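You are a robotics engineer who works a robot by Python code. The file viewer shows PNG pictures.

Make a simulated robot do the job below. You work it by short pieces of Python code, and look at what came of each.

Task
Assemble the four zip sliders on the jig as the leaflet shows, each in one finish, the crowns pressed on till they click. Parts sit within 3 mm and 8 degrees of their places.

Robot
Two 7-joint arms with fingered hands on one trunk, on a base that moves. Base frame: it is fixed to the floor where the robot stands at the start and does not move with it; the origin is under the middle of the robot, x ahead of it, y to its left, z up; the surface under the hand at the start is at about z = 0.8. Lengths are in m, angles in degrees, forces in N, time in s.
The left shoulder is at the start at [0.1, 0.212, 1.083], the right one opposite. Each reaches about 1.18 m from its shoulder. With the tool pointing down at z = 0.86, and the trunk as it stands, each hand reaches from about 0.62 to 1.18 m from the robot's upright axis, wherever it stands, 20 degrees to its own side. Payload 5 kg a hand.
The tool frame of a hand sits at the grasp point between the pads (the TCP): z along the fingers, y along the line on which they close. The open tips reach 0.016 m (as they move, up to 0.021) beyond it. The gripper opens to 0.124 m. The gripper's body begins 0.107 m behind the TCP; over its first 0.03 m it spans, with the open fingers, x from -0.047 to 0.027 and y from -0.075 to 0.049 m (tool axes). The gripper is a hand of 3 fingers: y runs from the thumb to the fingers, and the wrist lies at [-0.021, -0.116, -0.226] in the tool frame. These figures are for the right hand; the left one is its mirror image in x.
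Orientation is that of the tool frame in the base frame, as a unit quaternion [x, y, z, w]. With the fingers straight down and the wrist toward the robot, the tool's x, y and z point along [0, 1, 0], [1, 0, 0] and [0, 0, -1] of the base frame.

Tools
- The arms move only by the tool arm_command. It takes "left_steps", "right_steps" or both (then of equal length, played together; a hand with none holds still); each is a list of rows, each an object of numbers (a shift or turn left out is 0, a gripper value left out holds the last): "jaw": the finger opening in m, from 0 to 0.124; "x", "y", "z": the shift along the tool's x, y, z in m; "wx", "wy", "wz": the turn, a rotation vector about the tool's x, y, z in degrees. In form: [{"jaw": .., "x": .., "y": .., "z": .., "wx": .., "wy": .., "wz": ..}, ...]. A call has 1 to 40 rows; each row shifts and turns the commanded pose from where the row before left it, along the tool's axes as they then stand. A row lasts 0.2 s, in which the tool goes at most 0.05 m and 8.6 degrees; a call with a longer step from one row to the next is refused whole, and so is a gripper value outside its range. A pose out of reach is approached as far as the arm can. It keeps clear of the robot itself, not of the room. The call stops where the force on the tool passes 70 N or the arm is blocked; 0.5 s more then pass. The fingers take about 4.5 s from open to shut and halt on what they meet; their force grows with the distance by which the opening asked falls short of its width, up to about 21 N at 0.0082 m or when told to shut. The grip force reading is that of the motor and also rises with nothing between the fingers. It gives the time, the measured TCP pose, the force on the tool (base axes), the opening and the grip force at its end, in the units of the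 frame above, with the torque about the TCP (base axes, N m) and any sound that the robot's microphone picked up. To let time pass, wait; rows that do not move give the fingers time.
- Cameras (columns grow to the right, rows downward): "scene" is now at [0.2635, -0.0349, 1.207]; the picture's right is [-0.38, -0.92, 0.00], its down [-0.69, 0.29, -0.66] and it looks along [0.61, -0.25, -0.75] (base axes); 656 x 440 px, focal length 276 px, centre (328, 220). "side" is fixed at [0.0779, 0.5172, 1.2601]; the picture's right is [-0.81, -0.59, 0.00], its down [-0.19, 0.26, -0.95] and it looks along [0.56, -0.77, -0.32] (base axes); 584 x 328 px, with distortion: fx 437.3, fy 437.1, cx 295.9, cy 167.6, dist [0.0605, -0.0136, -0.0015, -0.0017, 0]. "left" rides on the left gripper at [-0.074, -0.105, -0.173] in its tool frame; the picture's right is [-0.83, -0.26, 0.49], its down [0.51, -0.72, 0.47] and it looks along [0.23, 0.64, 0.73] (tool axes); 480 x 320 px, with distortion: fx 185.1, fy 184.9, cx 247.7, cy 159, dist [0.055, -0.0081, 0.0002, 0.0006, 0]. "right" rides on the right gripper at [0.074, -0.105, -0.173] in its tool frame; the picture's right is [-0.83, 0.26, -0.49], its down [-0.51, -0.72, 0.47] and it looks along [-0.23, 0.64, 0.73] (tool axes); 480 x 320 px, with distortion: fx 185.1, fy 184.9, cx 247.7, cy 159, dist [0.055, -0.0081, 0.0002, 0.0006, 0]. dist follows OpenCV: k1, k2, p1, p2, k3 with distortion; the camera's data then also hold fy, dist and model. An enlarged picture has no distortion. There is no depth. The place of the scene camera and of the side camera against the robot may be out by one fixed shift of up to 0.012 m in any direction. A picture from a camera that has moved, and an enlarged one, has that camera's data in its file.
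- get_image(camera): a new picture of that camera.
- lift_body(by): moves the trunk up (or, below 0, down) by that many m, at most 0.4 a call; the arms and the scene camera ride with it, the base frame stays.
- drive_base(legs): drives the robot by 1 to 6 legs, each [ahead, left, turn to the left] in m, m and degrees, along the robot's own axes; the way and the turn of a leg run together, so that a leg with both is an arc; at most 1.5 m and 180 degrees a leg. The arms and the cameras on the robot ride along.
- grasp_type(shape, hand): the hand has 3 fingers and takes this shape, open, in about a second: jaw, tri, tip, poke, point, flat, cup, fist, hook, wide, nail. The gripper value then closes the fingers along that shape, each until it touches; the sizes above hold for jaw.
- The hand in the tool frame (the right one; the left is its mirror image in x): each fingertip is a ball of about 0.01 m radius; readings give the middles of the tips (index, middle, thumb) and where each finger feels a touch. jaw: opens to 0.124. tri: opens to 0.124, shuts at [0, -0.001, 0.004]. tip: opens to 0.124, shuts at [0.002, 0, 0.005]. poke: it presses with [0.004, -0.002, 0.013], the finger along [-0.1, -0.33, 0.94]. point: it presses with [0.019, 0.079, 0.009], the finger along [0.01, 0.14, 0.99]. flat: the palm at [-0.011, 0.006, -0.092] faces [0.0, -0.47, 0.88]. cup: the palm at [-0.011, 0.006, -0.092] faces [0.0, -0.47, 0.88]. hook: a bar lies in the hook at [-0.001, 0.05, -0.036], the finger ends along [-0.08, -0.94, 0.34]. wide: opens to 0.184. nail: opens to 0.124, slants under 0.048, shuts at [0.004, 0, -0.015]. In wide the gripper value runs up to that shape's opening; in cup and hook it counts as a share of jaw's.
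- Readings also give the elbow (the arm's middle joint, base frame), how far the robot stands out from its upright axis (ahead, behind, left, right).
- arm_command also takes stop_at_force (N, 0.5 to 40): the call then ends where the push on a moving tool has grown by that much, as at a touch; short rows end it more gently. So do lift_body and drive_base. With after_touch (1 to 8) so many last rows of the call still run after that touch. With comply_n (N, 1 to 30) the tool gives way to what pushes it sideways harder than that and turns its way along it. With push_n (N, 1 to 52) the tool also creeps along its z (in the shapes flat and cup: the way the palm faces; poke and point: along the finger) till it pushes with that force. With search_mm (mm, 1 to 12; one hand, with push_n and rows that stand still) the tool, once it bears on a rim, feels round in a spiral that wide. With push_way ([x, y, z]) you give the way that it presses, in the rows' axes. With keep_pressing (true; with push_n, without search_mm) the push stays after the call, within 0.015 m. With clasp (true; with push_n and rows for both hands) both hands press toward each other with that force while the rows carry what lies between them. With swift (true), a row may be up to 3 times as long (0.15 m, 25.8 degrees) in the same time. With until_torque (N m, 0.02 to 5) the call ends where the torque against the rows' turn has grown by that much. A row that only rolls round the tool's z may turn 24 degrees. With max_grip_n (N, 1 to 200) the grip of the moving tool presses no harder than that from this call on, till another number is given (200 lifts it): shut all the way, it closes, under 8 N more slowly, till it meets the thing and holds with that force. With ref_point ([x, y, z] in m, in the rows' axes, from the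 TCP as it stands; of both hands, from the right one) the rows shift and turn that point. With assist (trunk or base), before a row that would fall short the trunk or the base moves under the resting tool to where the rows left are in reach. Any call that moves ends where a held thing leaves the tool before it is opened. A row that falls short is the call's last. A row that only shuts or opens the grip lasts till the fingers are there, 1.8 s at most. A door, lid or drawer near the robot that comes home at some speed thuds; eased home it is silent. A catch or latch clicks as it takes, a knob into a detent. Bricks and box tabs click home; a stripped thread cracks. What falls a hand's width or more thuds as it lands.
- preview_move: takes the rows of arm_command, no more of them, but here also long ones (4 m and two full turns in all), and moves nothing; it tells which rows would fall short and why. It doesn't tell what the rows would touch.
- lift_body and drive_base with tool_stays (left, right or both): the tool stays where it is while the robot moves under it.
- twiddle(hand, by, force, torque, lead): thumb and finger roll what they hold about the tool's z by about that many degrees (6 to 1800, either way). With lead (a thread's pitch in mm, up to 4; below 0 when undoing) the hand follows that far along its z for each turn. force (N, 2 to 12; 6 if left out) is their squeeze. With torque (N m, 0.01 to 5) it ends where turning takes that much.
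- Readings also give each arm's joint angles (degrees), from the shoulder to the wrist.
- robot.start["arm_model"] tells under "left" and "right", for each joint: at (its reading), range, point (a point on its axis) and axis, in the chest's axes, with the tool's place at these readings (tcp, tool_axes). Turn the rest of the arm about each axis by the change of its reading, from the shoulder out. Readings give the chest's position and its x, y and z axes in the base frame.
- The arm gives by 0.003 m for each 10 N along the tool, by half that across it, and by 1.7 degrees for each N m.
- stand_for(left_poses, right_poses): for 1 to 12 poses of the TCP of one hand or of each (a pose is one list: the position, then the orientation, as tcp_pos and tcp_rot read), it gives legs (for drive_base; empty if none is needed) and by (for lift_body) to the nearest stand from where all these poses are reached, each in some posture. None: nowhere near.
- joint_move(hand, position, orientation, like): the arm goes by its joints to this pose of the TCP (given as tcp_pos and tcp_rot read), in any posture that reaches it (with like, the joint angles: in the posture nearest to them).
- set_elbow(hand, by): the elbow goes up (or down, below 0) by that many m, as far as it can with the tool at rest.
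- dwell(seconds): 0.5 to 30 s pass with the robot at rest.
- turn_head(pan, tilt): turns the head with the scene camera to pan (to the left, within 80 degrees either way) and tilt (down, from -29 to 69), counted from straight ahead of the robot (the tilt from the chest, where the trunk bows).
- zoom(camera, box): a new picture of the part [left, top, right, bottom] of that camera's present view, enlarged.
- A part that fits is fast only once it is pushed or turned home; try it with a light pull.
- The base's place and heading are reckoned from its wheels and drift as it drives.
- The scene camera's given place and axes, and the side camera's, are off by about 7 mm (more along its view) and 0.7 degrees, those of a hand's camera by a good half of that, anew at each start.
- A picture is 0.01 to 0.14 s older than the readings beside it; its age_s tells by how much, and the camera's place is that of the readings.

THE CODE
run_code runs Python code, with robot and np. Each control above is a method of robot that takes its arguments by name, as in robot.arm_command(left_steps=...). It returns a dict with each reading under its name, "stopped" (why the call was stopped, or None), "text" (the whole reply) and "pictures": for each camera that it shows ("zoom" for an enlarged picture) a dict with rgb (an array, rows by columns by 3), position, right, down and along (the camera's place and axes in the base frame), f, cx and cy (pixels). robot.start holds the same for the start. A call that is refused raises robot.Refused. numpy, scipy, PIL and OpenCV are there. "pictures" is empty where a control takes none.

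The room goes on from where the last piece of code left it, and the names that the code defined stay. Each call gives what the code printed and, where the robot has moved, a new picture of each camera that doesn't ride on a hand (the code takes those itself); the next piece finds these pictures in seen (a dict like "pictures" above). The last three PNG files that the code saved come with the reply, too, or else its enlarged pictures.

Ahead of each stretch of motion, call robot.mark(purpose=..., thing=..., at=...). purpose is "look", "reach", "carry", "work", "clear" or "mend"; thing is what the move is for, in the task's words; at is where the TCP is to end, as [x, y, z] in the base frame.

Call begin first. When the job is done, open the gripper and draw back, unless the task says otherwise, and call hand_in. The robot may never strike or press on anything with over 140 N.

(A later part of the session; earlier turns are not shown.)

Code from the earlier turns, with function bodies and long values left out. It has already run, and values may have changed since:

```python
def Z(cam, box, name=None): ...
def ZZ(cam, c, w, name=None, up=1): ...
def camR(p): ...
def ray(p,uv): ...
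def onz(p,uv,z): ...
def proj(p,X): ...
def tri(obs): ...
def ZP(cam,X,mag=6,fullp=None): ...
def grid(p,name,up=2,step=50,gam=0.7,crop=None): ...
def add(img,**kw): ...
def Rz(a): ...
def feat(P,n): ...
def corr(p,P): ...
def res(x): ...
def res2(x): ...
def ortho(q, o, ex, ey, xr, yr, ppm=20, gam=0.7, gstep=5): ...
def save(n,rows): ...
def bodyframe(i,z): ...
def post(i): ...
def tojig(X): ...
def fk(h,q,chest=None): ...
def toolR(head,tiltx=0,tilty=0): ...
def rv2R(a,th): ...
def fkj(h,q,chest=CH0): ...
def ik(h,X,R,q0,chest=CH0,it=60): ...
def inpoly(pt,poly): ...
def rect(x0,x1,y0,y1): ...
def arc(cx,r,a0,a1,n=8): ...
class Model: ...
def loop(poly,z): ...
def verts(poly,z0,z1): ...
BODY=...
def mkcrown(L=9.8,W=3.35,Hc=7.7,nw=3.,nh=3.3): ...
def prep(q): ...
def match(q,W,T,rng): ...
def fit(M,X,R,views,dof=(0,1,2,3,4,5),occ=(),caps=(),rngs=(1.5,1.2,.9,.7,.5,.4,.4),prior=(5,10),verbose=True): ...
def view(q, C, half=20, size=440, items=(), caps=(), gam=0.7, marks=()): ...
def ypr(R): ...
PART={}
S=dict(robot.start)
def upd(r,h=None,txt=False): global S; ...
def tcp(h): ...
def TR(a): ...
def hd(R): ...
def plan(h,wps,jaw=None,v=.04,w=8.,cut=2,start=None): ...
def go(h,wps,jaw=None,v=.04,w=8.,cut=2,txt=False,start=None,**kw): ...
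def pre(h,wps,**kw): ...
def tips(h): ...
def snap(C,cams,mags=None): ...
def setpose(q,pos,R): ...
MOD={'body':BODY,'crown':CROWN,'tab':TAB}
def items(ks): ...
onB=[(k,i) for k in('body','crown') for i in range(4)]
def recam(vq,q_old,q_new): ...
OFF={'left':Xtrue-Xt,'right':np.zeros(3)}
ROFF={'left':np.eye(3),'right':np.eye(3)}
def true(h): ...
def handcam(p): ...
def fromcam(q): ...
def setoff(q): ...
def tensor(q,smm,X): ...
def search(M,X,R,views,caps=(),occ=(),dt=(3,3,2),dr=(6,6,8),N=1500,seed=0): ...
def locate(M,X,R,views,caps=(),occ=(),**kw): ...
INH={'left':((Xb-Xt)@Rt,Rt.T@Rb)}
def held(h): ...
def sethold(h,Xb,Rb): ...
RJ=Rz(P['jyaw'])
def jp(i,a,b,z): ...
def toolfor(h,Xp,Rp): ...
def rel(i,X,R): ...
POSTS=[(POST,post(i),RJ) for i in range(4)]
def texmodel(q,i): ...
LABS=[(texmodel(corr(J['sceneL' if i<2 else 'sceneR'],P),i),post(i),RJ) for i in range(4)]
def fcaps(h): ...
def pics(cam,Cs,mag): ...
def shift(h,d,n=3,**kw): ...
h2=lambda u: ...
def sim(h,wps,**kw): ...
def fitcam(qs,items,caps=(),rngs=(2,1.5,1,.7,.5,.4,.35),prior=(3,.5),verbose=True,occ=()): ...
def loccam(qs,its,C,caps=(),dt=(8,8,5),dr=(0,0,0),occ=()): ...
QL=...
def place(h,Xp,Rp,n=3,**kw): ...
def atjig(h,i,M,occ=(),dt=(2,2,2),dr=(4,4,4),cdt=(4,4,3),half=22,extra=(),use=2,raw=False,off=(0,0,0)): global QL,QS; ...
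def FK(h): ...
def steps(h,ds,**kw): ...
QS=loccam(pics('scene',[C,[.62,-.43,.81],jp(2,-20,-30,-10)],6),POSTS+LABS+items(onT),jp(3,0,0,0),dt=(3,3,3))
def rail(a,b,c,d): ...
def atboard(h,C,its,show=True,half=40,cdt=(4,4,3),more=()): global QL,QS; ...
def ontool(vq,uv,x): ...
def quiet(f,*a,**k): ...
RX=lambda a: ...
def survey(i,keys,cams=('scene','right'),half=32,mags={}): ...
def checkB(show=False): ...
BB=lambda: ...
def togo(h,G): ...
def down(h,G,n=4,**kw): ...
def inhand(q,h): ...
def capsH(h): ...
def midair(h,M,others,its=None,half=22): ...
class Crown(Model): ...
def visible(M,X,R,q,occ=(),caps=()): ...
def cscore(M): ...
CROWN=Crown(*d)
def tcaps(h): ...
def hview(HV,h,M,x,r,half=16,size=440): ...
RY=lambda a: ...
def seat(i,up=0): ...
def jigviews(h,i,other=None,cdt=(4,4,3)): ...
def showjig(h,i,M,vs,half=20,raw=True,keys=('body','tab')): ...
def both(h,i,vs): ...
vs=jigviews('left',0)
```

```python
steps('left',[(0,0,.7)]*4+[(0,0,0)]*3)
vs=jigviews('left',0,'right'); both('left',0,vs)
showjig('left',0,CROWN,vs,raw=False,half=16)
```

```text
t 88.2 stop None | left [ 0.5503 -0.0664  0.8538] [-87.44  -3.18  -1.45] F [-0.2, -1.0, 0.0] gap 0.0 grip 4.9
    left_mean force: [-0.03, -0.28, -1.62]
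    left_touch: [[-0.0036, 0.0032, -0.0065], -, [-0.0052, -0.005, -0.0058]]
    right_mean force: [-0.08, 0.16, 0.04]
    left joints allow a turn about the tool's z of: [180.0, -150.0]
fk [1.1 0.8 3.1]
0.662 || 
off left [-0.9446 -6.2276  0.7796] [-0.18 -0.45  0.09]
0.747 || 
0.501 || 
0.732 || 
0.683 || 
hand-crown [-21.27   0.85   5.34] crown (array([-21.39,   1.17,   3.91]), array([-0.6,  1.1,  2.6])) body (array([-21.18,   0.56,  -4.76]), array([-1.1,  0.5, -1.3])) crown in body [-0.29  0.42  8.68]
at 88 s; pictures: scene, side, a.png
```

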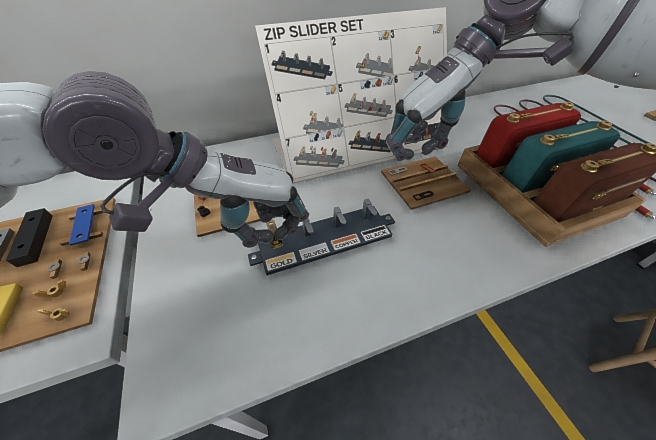

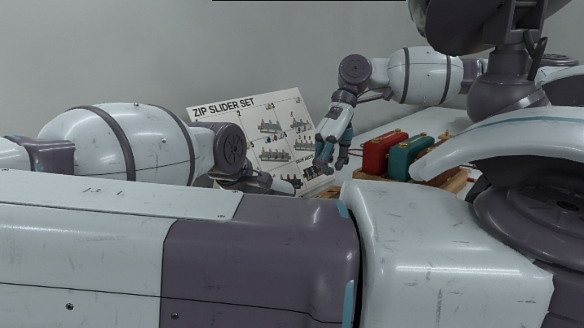

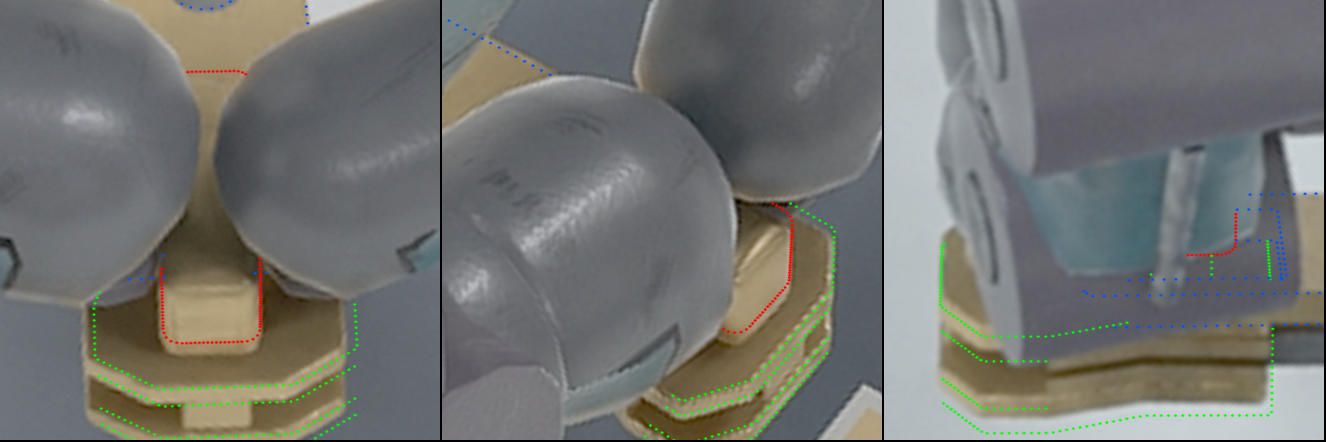

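```python
steps('left',[(.2,-.4,-.9),(.2,-.3,-.7)])
robot.mark(purpose='clear',thing='gold crown',at=[.55,-.068,.90])
upd(robot.arm_command(left_steps=[{'jaw':.014}]),'left')
checkB()
def bodygrasp(i,h):
    X,R=PART['body',i]; m=1 if h=='left' else -1
    a=ypr(R)[0]-m*84; a=(a+180)%360-180; ag=[a,-3,0]; Rg=TR(ag)
    G=X+R@np.array([-.0058,0,0])-Rg@np.array([-.0042*m,-.0028,0]); G[2]=.8059; return X,G,ag
if 'left_touch' not in S['text']:
    X,G,ag=bodygrasp(2,'left'); print(G,ag)
    Xt,Rt=tcp('left'); OFF['left']=np.array([1.4,-1.2,0])/1000
    robot.mark(purpose='reach',thing='copper slider body',at=G.tolist())
    rows=plan('left',[(Xt+[0,0,.075],hd(Rt)),(G+[-.01,0,.11]-OFF['left'],ag),(G+[0,0,.016]-OFF['left'],ag)],v=.03)
    for r in rows[4:]: r['jaw']=.027
    upd(robot.arm_command(left_steps=rows),'left'); print(S['left_joint angles'],S['left_elbow'])
    PART['crown',0]=seat(0,.5)
    survey(0,['body','tab','crown'],('scene','right'),half=28,mags={'right':7})
    quiet(atboard,'left',X,BB(),show=False,cdt=(6,6,3),more=[[.71,-.03,.81]]); togo('left',G)
```

```text
t 88.7 stop None | left [ 0.5523 -0.0677  0.8521] [-87.44  -3.18  -1.45] F [-0.4, 1.2, 1.1] gap 0.0 grip 5.0
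    left_touch: [[-0.0049, 0.0031, -0.0073], -, [-0.0036, -0.0051, -0.0063]]
    left joints allow a turn about the tool's z of: [180.0, -150.0]
fk [ 1.8 -0.1  0.2]
t 90.4 stop None | left [ 0.5506 -0.0685  0.8518] [-87.44  -3.18  -1.45] F [-0.3, 0.9, 0.7] gap 0.0136 grip 0.0
    left_mean force: [0.0, 0.05, 0.69]
    right_mean force: [0.08, -0.08, 0.11]
    left joints allow a turn about the tool's z of: [180.0, -150.0]
0.525 || 
('body', 1) search [-3.5  2.   0.   0.   0.  -7.5] 0.029
('body', 2) search [-0.3 -0.3  0.  -0.  -0.  -2.4] 0.195
('body', 3) search [ 0.1 -0.   0.   0.   0.   0.4] 0.59
('crown', 1) search [-2.6 -0.4  0.   0.   0.  16.3] 0.011
('crown', 2) search [-5.  -2.5  0.   0.   0.   5.9] 0.067
('crown', 3) search [ -2.9   0.5   0.    0.    0.  -12.6] 0.048
[0.7511 0.0335 0.8059] [np.float64(45.5), -3, 0]
t 95.5 stop None | left [0.7494 0.0348 0.8235] [45.54 -3.09  0.02] F [0.1, -0.4, -0.1] gap 0.0274 grip 0.0
    left joints allow a turn about the tool's z of: [280.0, -50.0]
[137.5, 23.7, -108.8, 107.3, 64.5, -98.6, 129.0] [0.5427, 0.3716, 1.1618]
0.75 || 
0.487 || 
off right [ 0.7584  1.1325 -2.3675] [ 0.17 -0.16 -0.1 ]
0.62 || 
body (array([-20.14,   0.41,  -5.31]), array([-1.1, -0. ,  0.1]))
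0.657 || 
tab (array([-0.14, -0.49,  2.26]), array([ 1.1,  0.1, -0.3]))
0.627 || 
crown (array([-20.01,   0.53,   3.06]), array([-2.8,  0.2,  3. ]))
0.448 | 0.665 || off left [1.8918 0.2278 0.5937] [ 0.3  -0.12 -0.02] TRUE [0.7513 0.035  0.8241] [45.5 -3.4  0.1]
to go (level tool axes) [-0.96 -1.19 18.19]
at 96 s; pictures: scene, side, a.png
```

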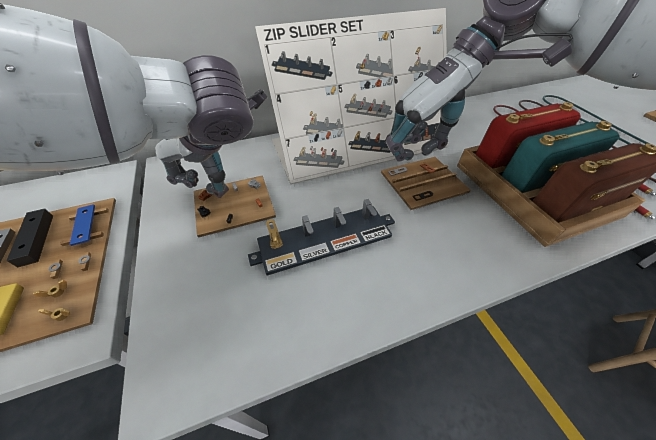

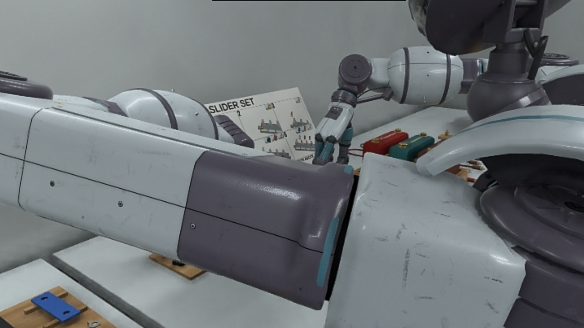

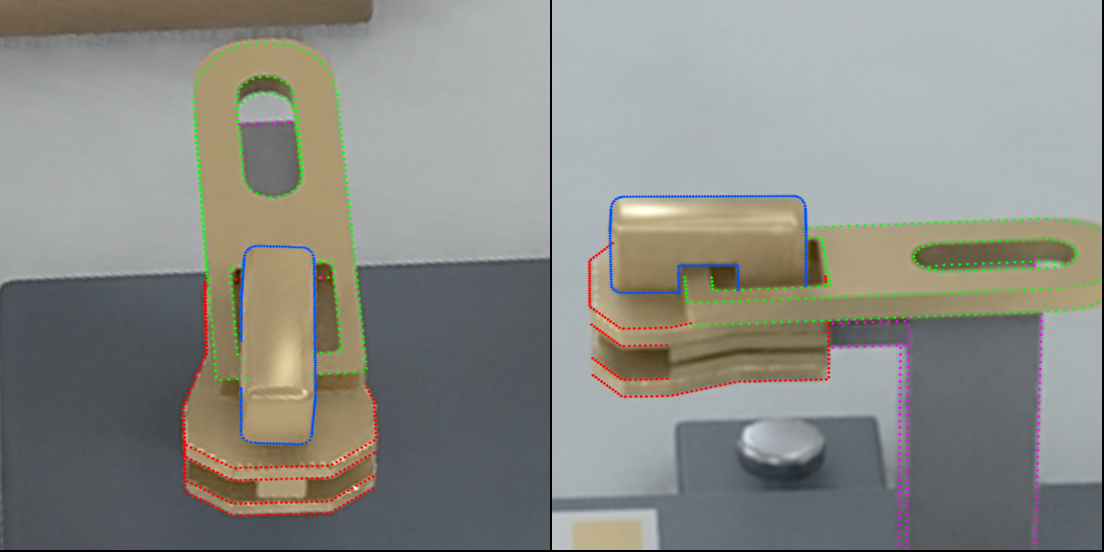

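```python
def pick(h,key,X,G,tol=(1.0,1.2,.8),grip=5,its=None,more=None):
    its=its or BB; more=more or [[.71,-.03,.81]]; M=MOD[key[0]]
    x,r=search(M,*PART[key],[QS[0],QL[0]],caps=fcaps(h),dt=(2,2,0),dr=(0,0,6),N=300)
    if np.linalg.norm(x-PART[key][0])>.001: print('PART MOVED?'); return False
    down(h,G,n=5); quiet(atboard,h,X,its(),half=30,more=more); e=togo(h,G)
    if (np.abs(e)>tol).any():
        shift(h,(G-true(h)[0])*.85,n=2); quiet(atboard,h,X,its(),half=30,more=more); e=togo(h,G)
    if (np.abs(e)>np.array(tol)*1.3).any(): print('OFF'); return False
    return shut(h,key,X,grip,its,more)
def shut(h,key,X,grip=5,its=None,more=None):
    its=its or BB; more=more or [[.71,-.03,.81]]; M=MOD[key[0]]
    upd(robot.arm_command(**{h+'_steps':[{'jaw':0.},{},{}]},max_grip_n=grip),h); print(S[h+'_fingertips'])
    if key in onB: onB.remove(key)
    quiet(atboard,h,X,its(),show=False,more=more)
    Xb,Rb=search(M,*PART[key],[QS[0],QL[0]],caps=fcaps(h),dt=(2,4,0),dr=(0,0,12)); sethold(h,Xb,Rb)
    save('a.png',[[view(q,X+[0,0,.008],28,500,[(M,Xb,Rb)],fcaps(h),gam=.55) for q in (QS[0],QL[0])]]); return True
pick('left',('body',2),X,G)
```

```text
search [-0.1 -0.1  0.   0.   0.  -0.7] 0.41
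t 97.1 stop None | left [0.7506 0.0342 0.8054] [45.54 -3.09  0.02] F [0.3, -0.4, 0.1] gap 0.0274 grip 0.0
    left joints allow a turn about the tool's z of: [280.0, -50.0]
0.429 | 0.67 || off left [ 0.9011 -0.7597  0.0133] [ 0.28 -0.04  0.  ] TRUE [0.7515 0.0334 0.8054] [45.5 -3.3  0.2]
to go (level tool axes) [ 0.3  -0.2  -0.49]
t 99.0 stop None | left [0.7501 0.0344 0.8063] [45.54 -3.09  0.02] F [0.0, -0.2, 1.3] gap 0.0127 grip 5.6
    left_mean force: [0.09, 0.16, 0.99]
    left_touch: [[-0.0045, 0.0079, -0.0083], -, [-0.0036, -0.0114, -0.0093]]
    right_mean force: [-0.04, 0.11, 0.23]
    left joints allow a turn about the tool's z of: [280.0, -50.0]
[[-0.0053, 0.0149, -0.0147], [0.0131, -0.004, -0.0683], [-0.0034, -0.0181, -0.0175]]
0.514 | 0.668 || off left [ 0.8279 -0.5963  0.0273] [ 0.42 -0.13  0.01] TRUE [0.7509 0.0338 0.8063] [45.5 -3.5  0.2]
search [-0.7  2.2  0.   0.   0.  -0. ] 0.374
in hand [ 0.7864 -4.3749 -2.018 ] part ypr [129.5   0.    0. ]
at 99 s; pictures: scene, side, a.png
```

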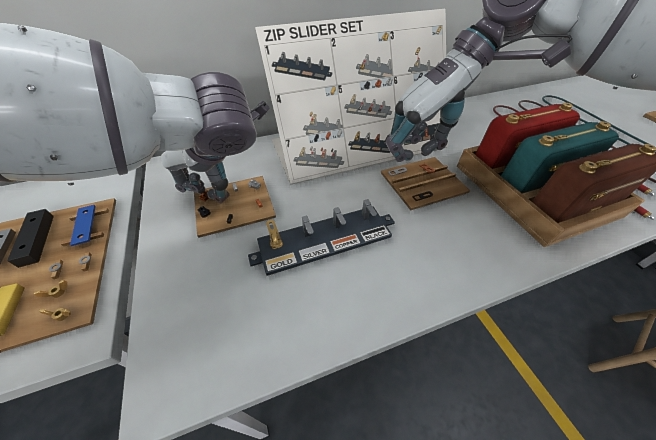

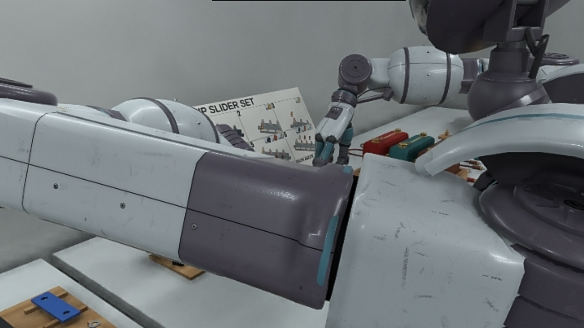

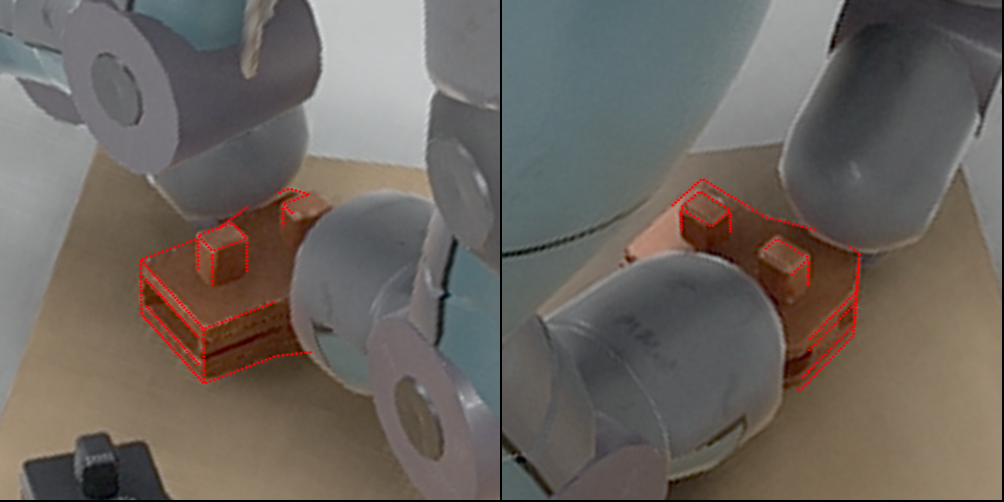

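```python
def carry(h,wps,v=.028,w=7.5,lift=(3,7,10)):
    X,R=tcp(h); rows=[dict(zip('xyz',map(float,R.T@[0,0,k/1000]))) for k in lift]
    rows+=plan(h,wps,v=v,w=w,start=(X+[0,0,sum(lift)/1000],R))
    pv=robot.preview_move(**{h+'_steps':rows})['text']
    if not pv.startswith('every row'): print(pv); return False
    r=upd(robot.arm_command(**{h+'_steps':rows}),h); print(S[h+'_fingertips'],S[h+'_joint angles'],S[h+'_elbow']); return r['stopped'] is None
robot.mark(purpose='carry',thing='copper slider body',at=jp(2,-21,0,-7).tolist())
OFF['left']=np.array([-.7,-5.2,.9])/1000; ROFF['left']=np.eye(3)
Xg,ag=toolfor('left',jp(2,-44,0,-5.35),RJ); print(Xg,ag); Xt,Rt=tcp('left')
if carry('left',[(Xt+[-.01,0,.1],[35,-3,0]),(Xg+[0,.01,.07],ag+[6,0,0]),(Xg,ag)]):
    Xb,Rb=quiet(atjig,'left',2,BODY,extra=('right',),raw=True,off=(8,0,4),cdt=(6,6,4),dr=(8,8,5))
```

```text
[ 0.5202 -0.1881  0.8427] [-86.1023  -3.4753   0.2289]
t 104.4 stop None | left [ 0.5189 -0.1884  0.8399] [-86.    -3.34   0.34] F [-0.8, -0.3, -0.1] gap 0.0123 grip 5.1
    left_touch: [[-0.0044, 0.0076, -0.0068], -, [-0.0032, -0.0106, -0.0082]]
    left joints allow a turn about the tool's z of: [190.0, -140.0]
[[-0.0062, 0.0144, -0.0146], [0.0128, -0.0041, -0.0691], [-0.0036, -0.019, -0.0168]] [138.1, 23.4, -105.4, 122.0, 81.9, -36.2, 17.6] [0.5457, 0.3713, 1.1692]
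0.655 | 0.743 | 0.528 | 0.541 || off left [-0.2935 -5.4461  1.8311] [ 0.02 -0.05 -0.1 ] in hand [ 0.6506 -4.5812 -1.2583] part ypr [-0.8 -0.7  0.2] REL (array([-45.03,  -0.47,  -8.02]), array([ 1.3, -0.7,  0.2]))
at 104 s; pictures: scene, side, a.png
```

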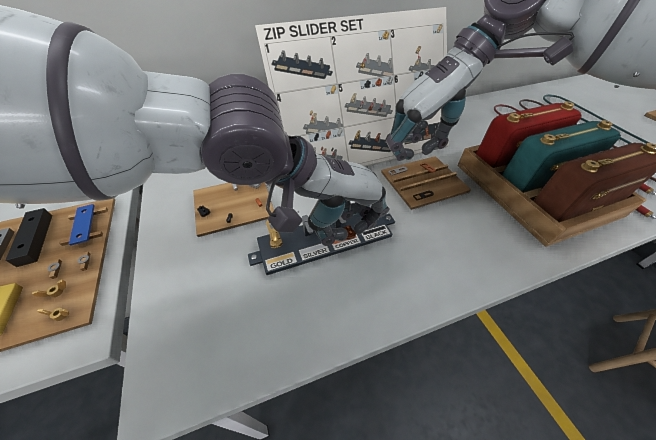

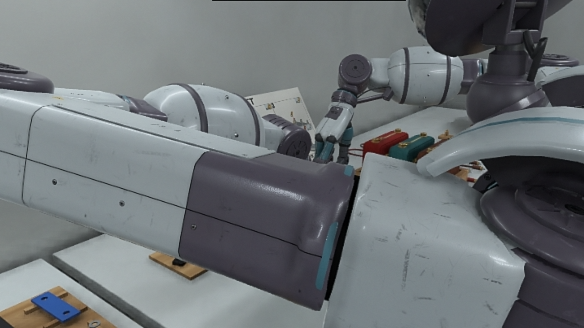

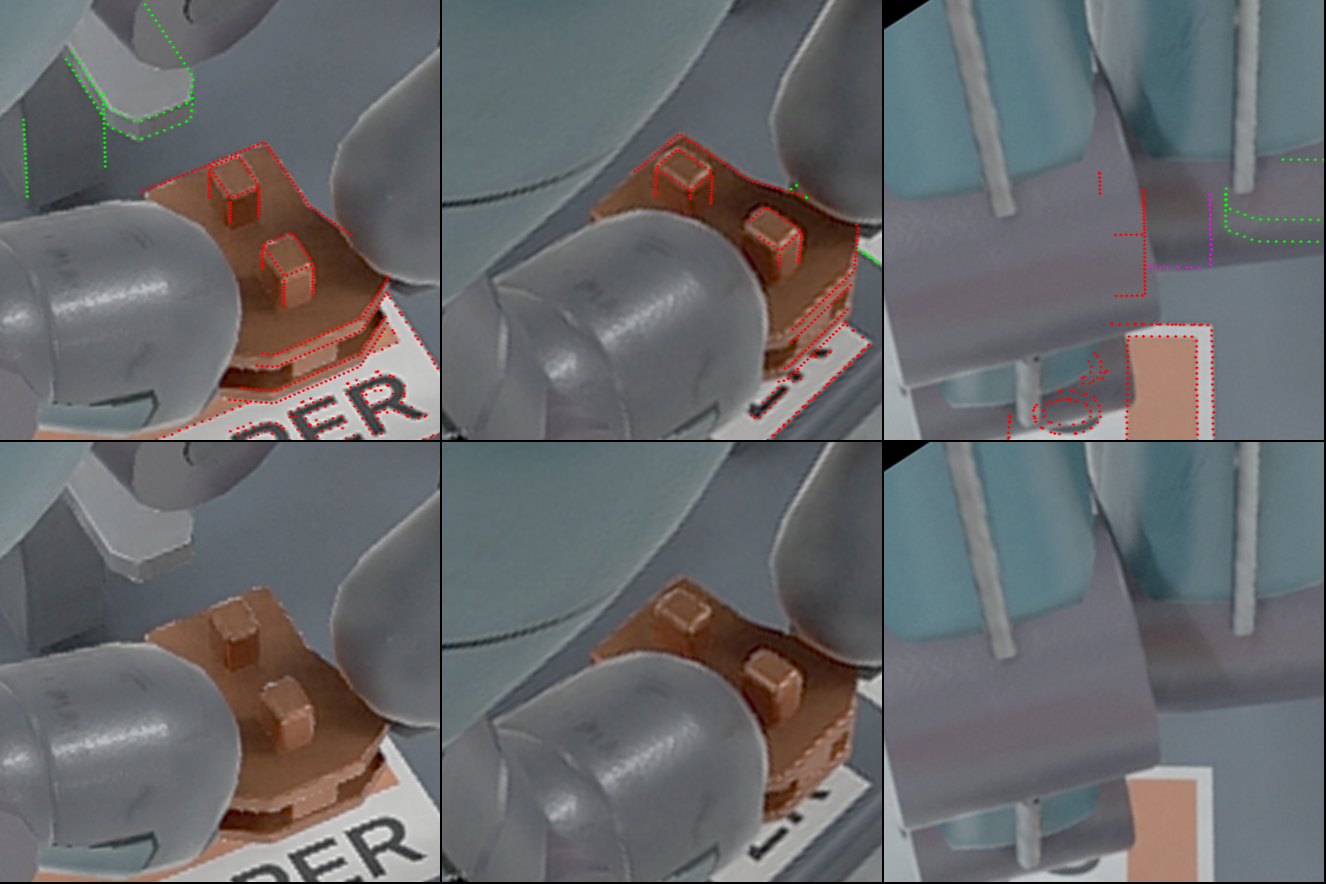

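```python
def mouth(i,Xb,Rb):
    m=(Xb+Rb@[.012,0,.00395]-post(i))@RJ*1000-[-24.9,0,-1.35]; print('mouth (in, left, up)',m.round(2)); return m
m=mouth(2,Xb,Rb); d=np.array([-1.6,0,0])-m
steps('left',[d*[.15,.4,.4],d*[.35,.5,.5],d*[.35,.1,.1],d*[.15,0,0]])
Xb,Rb=quiet(atjig,'left',2,BODY,off=(8,0,4)); m=mouth(2,Xb,Rb)
```

```text
mouth (in, left, up) [-8.18 -0.21 -2.56]
t 105.5 stop None | left [ 0.5278 -0.1884  0.842 ] [-85.88  -3.34   0.34] F [0.1, 0.5, 0.2] gap 0.0123 grip 4.7
    left_touch: [[-0.0044, 0.0079, -0.0063], -, [-0.0019, -0.0102, -0.0081]]
    left joints allow a turn about the tool's z of: [190.0, -140.0]
fk [ 7.8 -0.5  2.5]
0.712 | 0.753 | 0.562 || off left [-1.0716 -5.8784  2.2363] [-0.01 -0.1  -0.12] in hand [ 0.3976 -4.5189 -1.2679] part ypr [-1.5  0.  -1. ] REL (array([-37.15,  -0.69,  -5.5 ]), array([ 0.6,  0. , -1. ]))
mouth (in, left, up) [-0.25 -0.49 -0.2 ]
at 106 s; pictures: scene, side, a.png
```

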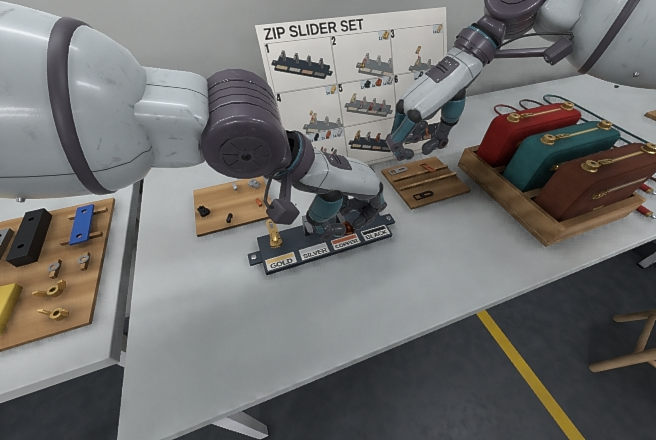

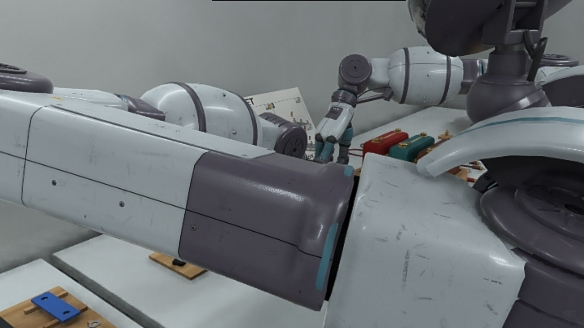

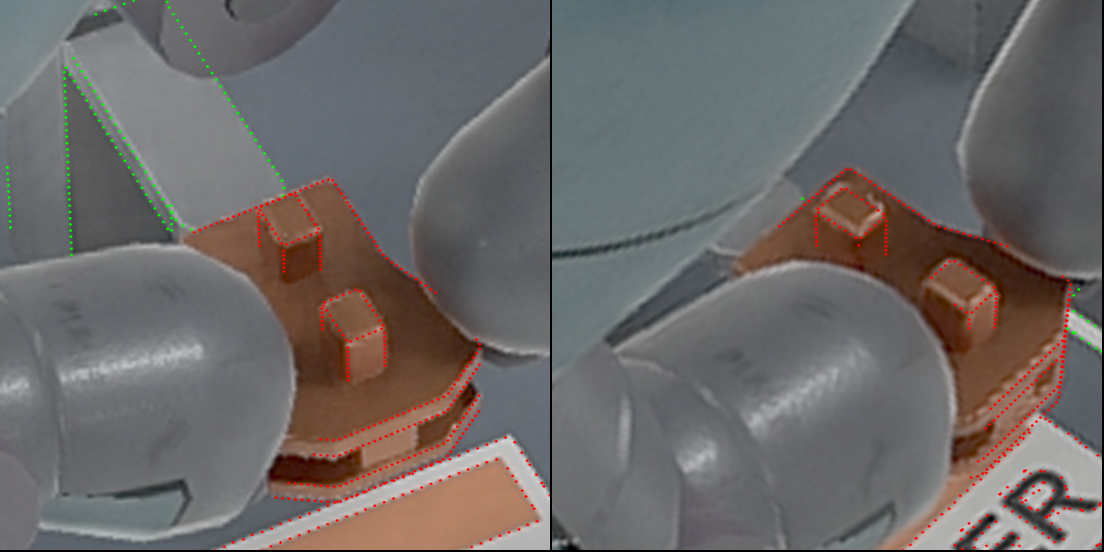

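```python
def enter(h,i,m):
    p0=INH[h][0].copy()
    r=steps(h,[(.3,-m[1]*.6,-m[2]*.7),(.9,0,0),(.9,0,0),(.7,0,0)]+([(-m[0]-.5,0,0)] if m[0]<-.8 else []),stop_at_force=1.8)
    Xb,Rb=quiet(atjig,h,i,BODY,off=(8,0,4)); m=mouth(i,Xb,Rb)
    if r['stopped'] or m[0]<1.2 or np.linalg.norm(INH[h][0]-p0)>.001: print('CHECK'); return Xb,Rb,m
    return home(h,i,m)
def home(h,i,m):
    L=17.3-m[0]; n=int((L-2.6)/2)+1
    steps(h,[(1,-m[1]*.5,-m[2]*.7)]+[((L-2.6)/n,-m[1]*.3/n,0)]*n+[(1,0,0),(.6,0,0)],stop_at_force=2.5)
    Xb,Rb=quiet(atjig,h,i,BODY,off=(8,0,4)); return Xb,Rb,mouth(i,Xb,Rb)
Xb,Rb,m=enter('left',2,m)
```

```text
t 106.5 stop None | left [ 0.5293 -0.1882  0.8426] [-85.88  -3.33   0.22] F [-1.1, -0.1, 0.3] gap 0.0123 grip 4.8
    left_touch: [[-0.0034, 0.008, -0.0074], -, [-0.0032, -0.0117, -0.0082]]
    left joints allow a turn about the tool's z of: [190.0, -150.0]
fk [ 2.4  0.5 -0. ]
0.712 | 0.756 | 0.561 || off left [-0.3496 -5.9679  1.4702] [-0.03 -0.27 -0.11] in hand [ 0.6045 -4.4367 -1.038 ] part ypr [-1.4  0.1 -0.1] REL (array([-34.72,  -0.57,  -5.89]), array([ 0.7,  0.1, -0.1]))
mouth (in, left, up) [ 2.19 -0.41 -0.62]
t 108.8 stop None | left [ 0.5454 -0.1878  0.8438] [-85.88  -3.34   0.34] F [-1.9, 1.0, 1.0] gap 0.0123 grip 5.2
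    left_touch: [[-0.0029, 0.0078, -0.0081], -, [-0.0034, -0.0107, -0.0067]]
    left joints allow a turn about the tool's z of: [190.0, -150.0]
fk [15.  -0.5 -0.6]
0.759 | 0.75 | 0.566 || off left [-1.4872 -5.9385  0.8749] [-0.01 -0.21 -0.13] in hand [ 0.4923 -4.1806 -0.4114] part ypr [-1.3  1.4 -1. ] REL (array([-19.85,   0.12,  -5.9 ]), array([ 0.9,  1.4, -1. ]))
mouth (in, left, up) [17.13  0.37 -0.89]
at 109 s; pictures: scene, side, a.png
```

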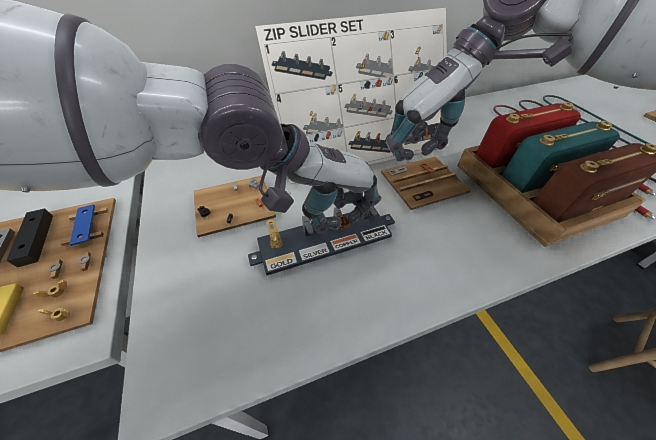

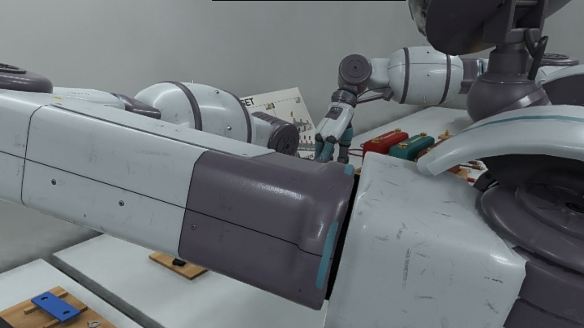

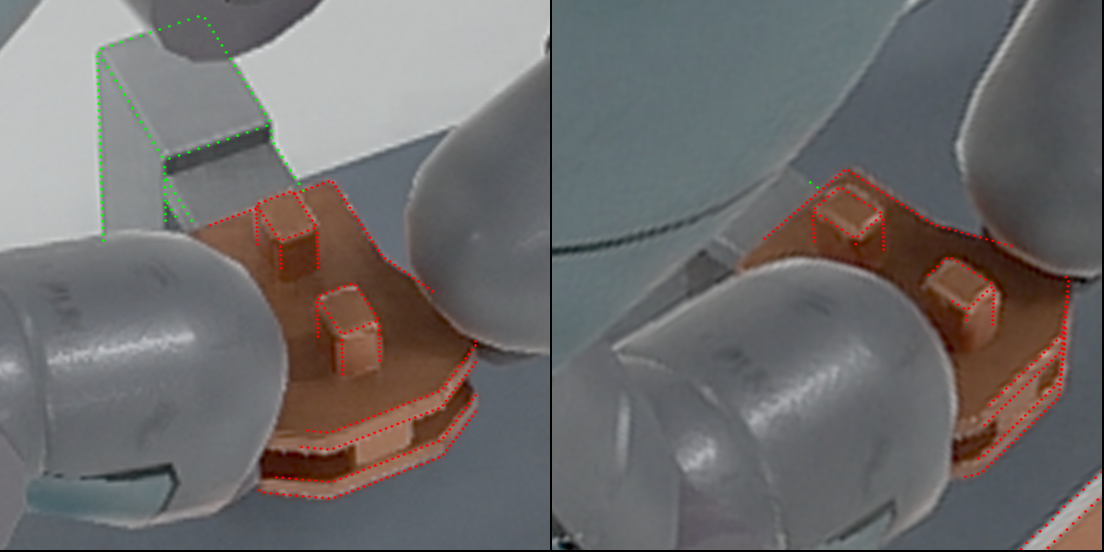

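```python
PART['body',2]=(Xb,Rb)
robot.mark(purpose='clear',thing='copper slider body',at=[.62,.23,.92])
upd(robot.arm_command(left_steps=[{'jaw':.024}]),'left')
if 'left_touch' not in S['text']:
    Xt,Rt=tcp('left')
    go('left',[(Xt+[0,0,.085],hd(Rt)),([.62,.23,.92],-70)],v=.04)
    survey(2,['body'],('scene','right','left'),half=28,mags={'right':5})
    checkB()
    X,G,ag=bodygrasp(1,'right'); print(G,ag)
    wp=[([.60,-.25,.96],60),([.64,-.08,.96],-20),(G+[-.01,.005,.1],ag),(G+[0,0,.03],ag)]
    pre('right',wp,v=.035); sim('right',wp,v=.035)
```

```text
t 110.1 stop None | left [ 0.5457 -0.188   0.8437] [-85.88  -3.34   0.34] F [-0.1, 0.0, -0.1] gap 0.0245 grip 0.0
    left_mean force: [-0.37, 0.54, -0.06]
    right_mean force: [0.11, -0.13, 0.07]
    left joints allow a turn about the tool's z of: [190.0, -150.0]
t 113.6 stop None | left [0.6189 0.2297 0.9199] [-70.19   0.15  -0.21] F [0.0, 0.4, 0.7] gap 0.0249 grip 0.1
    left joints allow a turn about the tool's z of: [170.0, -170.0]
0.714 || 
0.565 || 
off right [ 1.156   0.7029 -1.8457] [ 0.13  0.   -0.1 ]
0.445 || 
off left [ 0.6424 -5.0384  1.6414] [-0.01 -0.27 -0.06]
0.574 || 
body (array([-19.95,   0.2 ,  -5.68]), array([-0. ,  0.1, -0.4]))
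0.687 || 
('body', 1) search [ 0.1  0.   0.   0.   0.  -0.4] 0.438
('body', 3) search [ 0.   0.   0.   0.   0.  -0.2] 0.584
('crown', 1) search [-0.1  0.   0.   0.   0.  -0.5] 0.535
('crown', 2) search [-0.1 -0.   0.   0.   0.   0.3] 0.635
('crown', 3) search [0.  0.  0.  0.  0.  0.3] 0.795
[ 0.7463 -0.0714  0.8059] [np.float64(-60.19999999999999), -3, 0]
23 every row is in reach
right fingertips at the last pose, as now bent (base frame): [[0.762, -0.085, 0.85], [0.733, -0.072, 0.892], [0.739, -0.051, 0.851]]
0 0.0 25 [ 145.   79. -105.  112.  125.  -70.  -57.] [ 0.2207 -0.6752  1.1168] [ 0.6101 -0.4644  1.1333]
4 0.0 19 [142.  76. -95. 125. 104. -60.  -9.] [ 0.2446 -0.6678  1.1231] [ 0.558  -0.3592  1.1765]
8 0.0 11 [140.  66. -90. 133.  77. -68.  45.] [ 0.3172 -0.6362  1.1378] [ 0.522  -0.2462  1.1854]
12 0.0 12 [139.  50. -90. 132.  66. -90.  87.] [ 0.4238 -0.557   1.1609] [ 0.5194 -0.1249  1.1818]
16 0.0 12 [ 144.   34. -100.  121.   70. -103.  120.] [ 0.4953 -0.4536  1.2067] [ 0.571  -0.0196  1.1601]
20 0.0 14 [ 145.   23. -114.  106.   77. -101.  139.] [ 0.5317 -0.3702  1.2191] [0.6608 0.0303 1.0804]
22 0.0 17 [ 145.   22. -117.  105.   76.  -98.  140.] [ 0.5349 -0.3633  1.2165] [0.6644 0.0285 1.0551]
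at 114 s; pictures: scene, side, a.png
```

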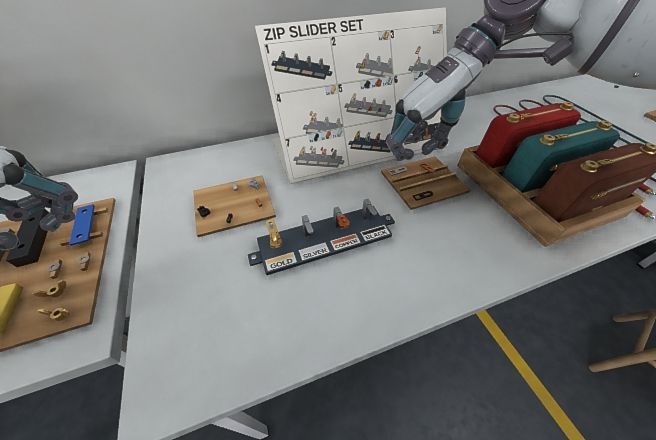

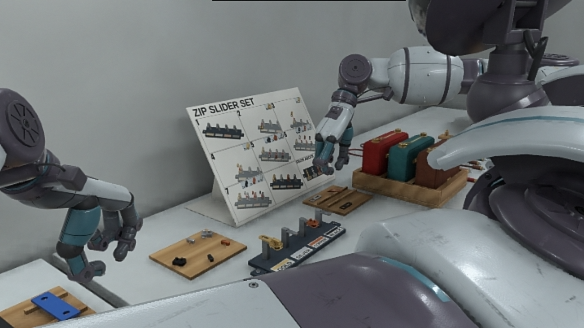

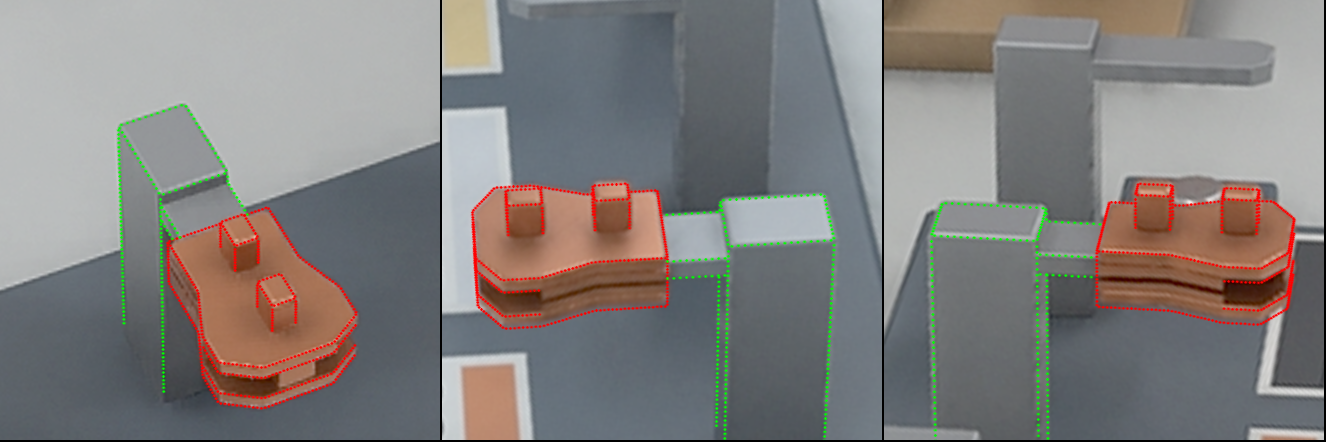

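```python
def bodygrasp(i,h):
    X,R=PART['body',i]; m=1 if h=='left' else -1
    a=ypr(R)[0]-m*(84 if m==1 else 86); a=(a+180)%360-180; ag=[a,-3,0]; Rg=TR(ag)
    G=X+R@np.array([-.0058,0,0])-Rg@np.array([-.0040*m,-.0035,0]); G[2]=.8059; return X,G,ag
X,G,ag=bodygrasp(1,'right'); OFF['right']=np.zeros(3); ROFF['right']=np.eye(3)
robot.mark(purpose='reach',thing='silver slider body',at=G.tolist())
wp=[([.60,-.25,.96],60),([.64,-.07,.96],-20),(G+[-.01,.015,.1],ag),(G+[-.002,.006,.03],ag)]
go('right',wp,v=.035,jaw=.027); print(S['right_joint angles'],S['right_elbow'],S['right_fingertips'])
quiet(atboard,'right',X,BB(),cdt=(8,8,4),more=[[.71,-.03,.81]],half=60); togo('right',G)
```

```text
t 118.7 stop None | right [ 0.7454 -0.0662  0.834 ] [-58.42  -2.98  -0.01] F [0.5, 0.5, 0.2] gap 0.027 grip 0.0
    right joints allow a turn about the tool's z of: [40.0, -290.0]
[141.0, 23.7, -111.7, 105.8, 72.5, -101.5, 138.1] [0.5401, -0.374, 1.1882] [[0.0037, 0.0248, -0.0141], [-0.013, -0.0036, -0.0575], [0.0021, -0.0243, -0.0168]]
0.376 | 0.632 || off right [ 0.5307 -5.1895  0.1997] [-0.28  0.3   0.03] TRUE [ 0.7459 -0.0714  0.8342] [-58.4  -3.1  -0.4]
to go (level tool axes) [ 0.57  1.05 28.3 ]
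at 119 s; pictures: scene, side, a.png
```

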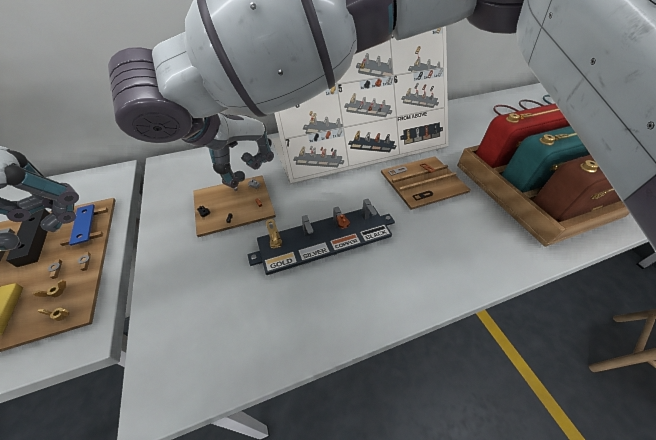

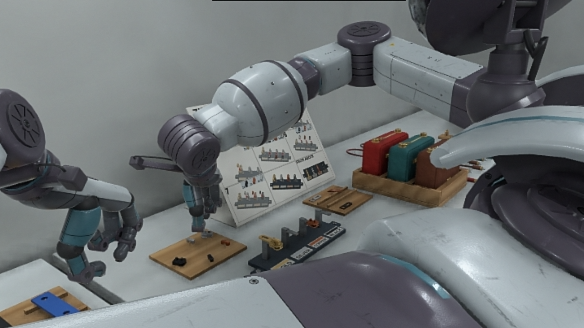

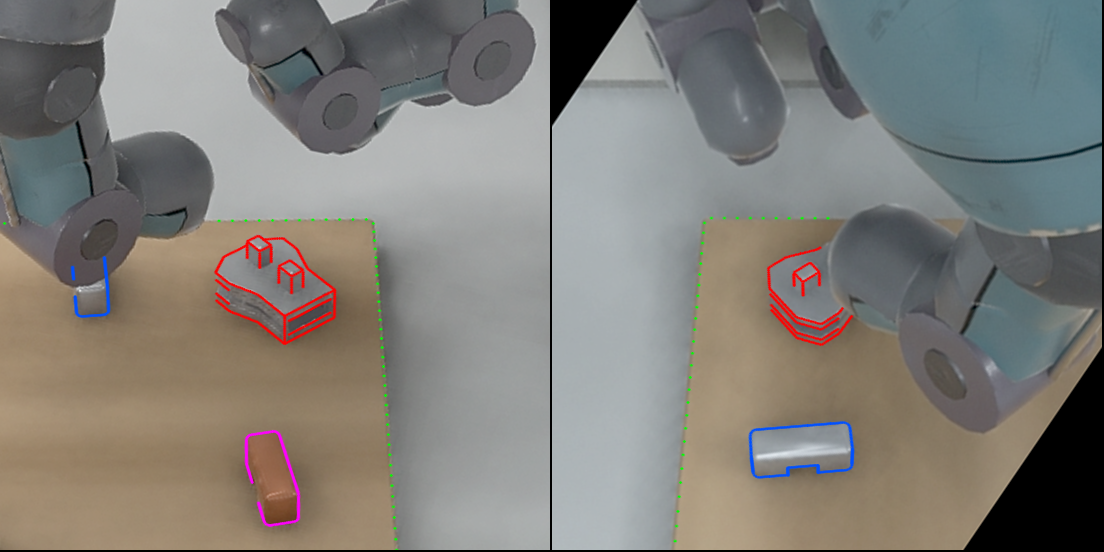

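```python
def down(h,G,n=4,**kw):
    d=G-true(h)[0]; R=true(h)[1]; kw.setdefault('stop_at_force',3)
    pz=np.sin(np.pi*(np.arange(n)+.5)/n); pz/=pz.sum(); pxy=np.array([.5,.4,.1]+[0]*(n-3))
    return upd(robot.arm_command(**{h+'_steps':[dict(zip('xyz',map(float,R.T@(d*[a,a,b])))) for a,b in zip(pxy,pz)]},**kw),h)
pick('right',('body',1),X,G)
```

```text
search [-0.1  0.1  0.   0.   0.   0.1] 0.36
t 120.4 stop None | right [ 0.747  -0.0658  0.8066] [-58.42  -2.98  -0.01] F [-0.5, 0.6, 0.5] gap 0.027 grip 0.1
    right joints allow a turn about the tool's z of: [40.0, -290.0]
0.396 | 0.653 || off right [ 0.3787 -5.7132 -0.6362] [-0.3   0.26  0.01] TRUE [ 0.7474 -0.0715  0.806 ] [-58.4  -3.1  -0.4]
to go (level tool axes) [-0.6   0.18  0.06]
t 122.3 stop None | right [ 0.7466 -0.0676  0.8076] [-58.43  -2.9    0.13] F [-0.3, 0.1, 1.4] gap 0.0103 grip 4.5
    left_mean force: [-0.06, -0.02, 0.05]
    right_mean force: [-0.08, -0.13, 0.63]
    right_touch: [[0.0027, 0.0072, -0.0068], -, [0.0022, -0.0116, -0.0068]]
    right joints allow a turn about the tool's z of: [40.0, -290.0]
[[0.0051, 0.0135, -0.014], [-0.0122, -0.0045, -0.0667], [0.0027, -0.0187, -0.0159]]
0.488 | 0.678 || off right [ 0.662  -3.9146 -0.7993] [-0.56  0.33  0.04] TRUE [ 0.7473 -0.0715  0.8068] [-58.4  -3.2  -0.4]
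search [-0.5 -2.   0.   0.   0.   0.8] 0.356
in hand [-1.9041 -4.7919 -1.3567] part ypr [-143.4    0.     0. ]
at 122 s; pictures: scene, side, a.png
```

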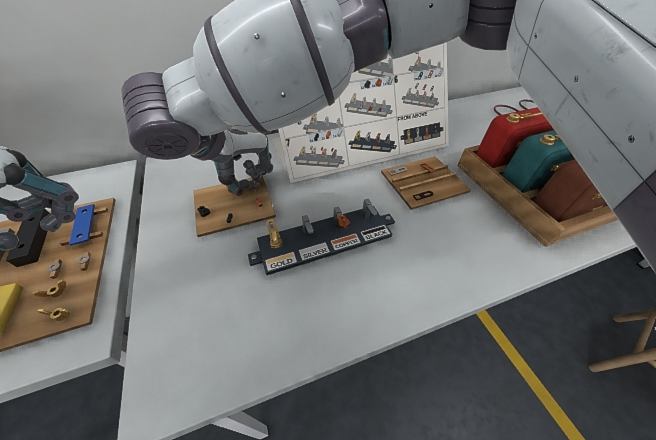

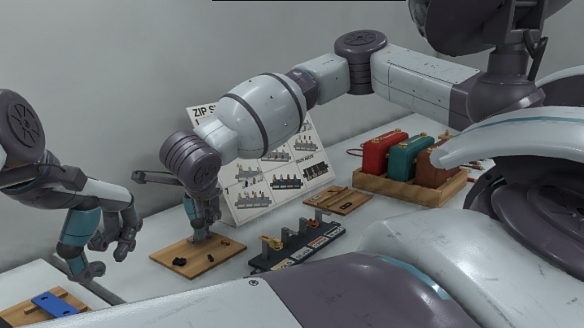

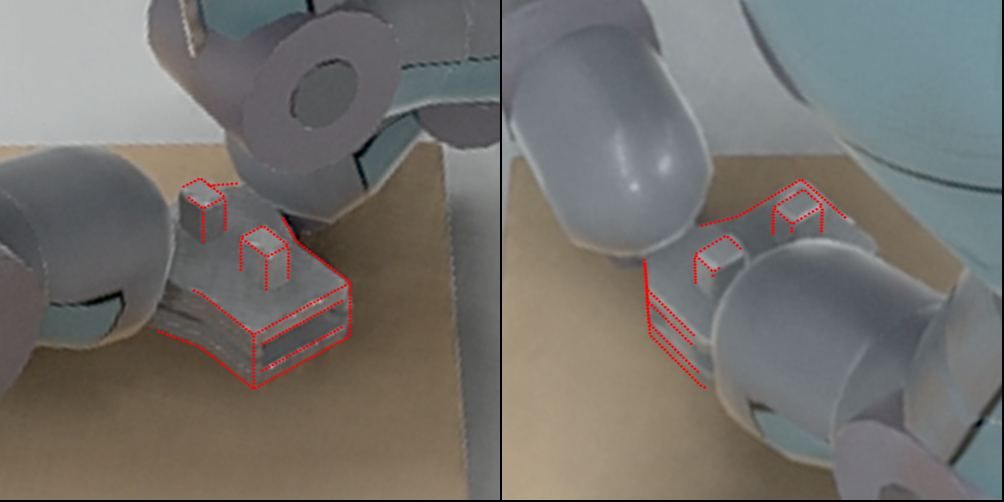

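```python
robot.mark(purpose='carry',thing='silver slider body',at=jp(1,-22,5,-7).tolist())
OFF['right']=np.array([0,0,-.5])/1000; ROFF['right']=np.eye(3)
Xg,ag=toolfor('right',jp(1,-45,0,-4.8),RJ); print(Xg,ag); Xt,Rt=tcp('right')
def atjig(h,i,M,occ=(),dt=(2,2,2),dr=(4,4,4),cdt=(4,4,3),half=22,extra=(),use=2,raw=False,off=(0,0,0)):
    global QL,QS
    loccam.h=h; j=2 if i<2 else 1
    sg=-1 if hd(tcp(h)[1])[0]<0 else 1
    oc=[(M,*held(h))]+list(occ)
    QL=loccam(pics(h,[held(h)[0]],3)+pics(h,[jp(i,-30,sg*70,-30)],2.3),POSTS+LABS,jp(i,-40,0,-40),fcaps(h),dt=cdt,occ=oc); setoff(QL[0]); oc[0]=(M,*held(h))
    QS=loccam(pics('scene',[jp(i,-25,0,0),jp(j,-20,-30 if j==2 else 30,-10)],6),POSTS+LABS,jp(i,0,0,0),fcaps(h),dt=(3,3,3),occ=oc)
    vs=[QS[0],QL[0]]
    for c in extra:
        vs.append(loccam(pics(c,[jp(i,-20,0,0)],8)+pics(c,[jp(1,-15,-30,-20)],3.5 if c!='side' else 5),POSTS+LABS,jp(1,0,0,0),fcaps(h),occ=POSTS,dt=(3,3,3))[0])
    Xb,Rb=locate(M,*held(h),vs[:use],caps=fcaps(h),occ=occ,dt=dt,dr=dr); sethold(h,Xb,Rb); print('REL',rel(i,Xb,Rb))
    save('a.png',[[view(q,Xb+np.array(off)/1000,half,min(500,1320//len(vs)),it,fcaps(h),gam=.55) for q in vs] for it in [[(M,Xb,Rb),POSTS[i]]+list(occ),[]][:1+raw]])
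    atjig.vs=vs
    return Xb,Rb
if carry('right',[(Xt+[-.015,.012,.11],[-52,-3,0]),([.60,-.06,.93],[10,-3,0]),(Xg+[0,0,.075],ag-[6,0,0]),(Xg,ag)]):
    Xb,Rb=quiet(atjig,'right',1,BODY,extra=('side','left'),raw=True,off=(8,0,4),cdt=(6,6,4),dr=(8,8,5)); m=mouth(1,Xb,Rb)
```

```text
[ 0.5199 -0.1237  0.8453] [82.9288 -3.2023 -0.4445]
t 128.2 stop None | right [ 0.5202 -0.1229  0.8445] [83.24 -3.24 -0.38] F [0.1, -0.7, -0.6] gap 0.01 grip 5.2
    right_touch: [[0.0027, 0.0067, -0.0064], -, [0.0026, -0.0125, -0.0069]]
    right joints allow a turn about the tool's z of: [30.0, -180.0]
[[0.0051, 0.0135, -0.014], [-0.0128, -0.0043, -0.0676], [0.0027, -0.0187, -0.0159]] [138.5, 67.0, -107.1, 133.8, 104.6, -44.6, -24.2] [0.314, -0.6397, 1.1228]
0.74 | 0.749 | 0.637 | 0.511 | 0.469 || off right [ 0.3035 -0.2002  0.1019] [ 0.08 -0.13 -0.17] in hand [-2.3534 -4.8943 -1.5451] part ypr [-1.3 -5.5 -0.5] REL (array([-44.  ,   0.45,  -4.86]), array([ 0.8, -5.5, -0.5]))
mouth (in, left, up) [-7.54  0.65  1.57]
at 128 s; pictures: scene, side, a.png
```

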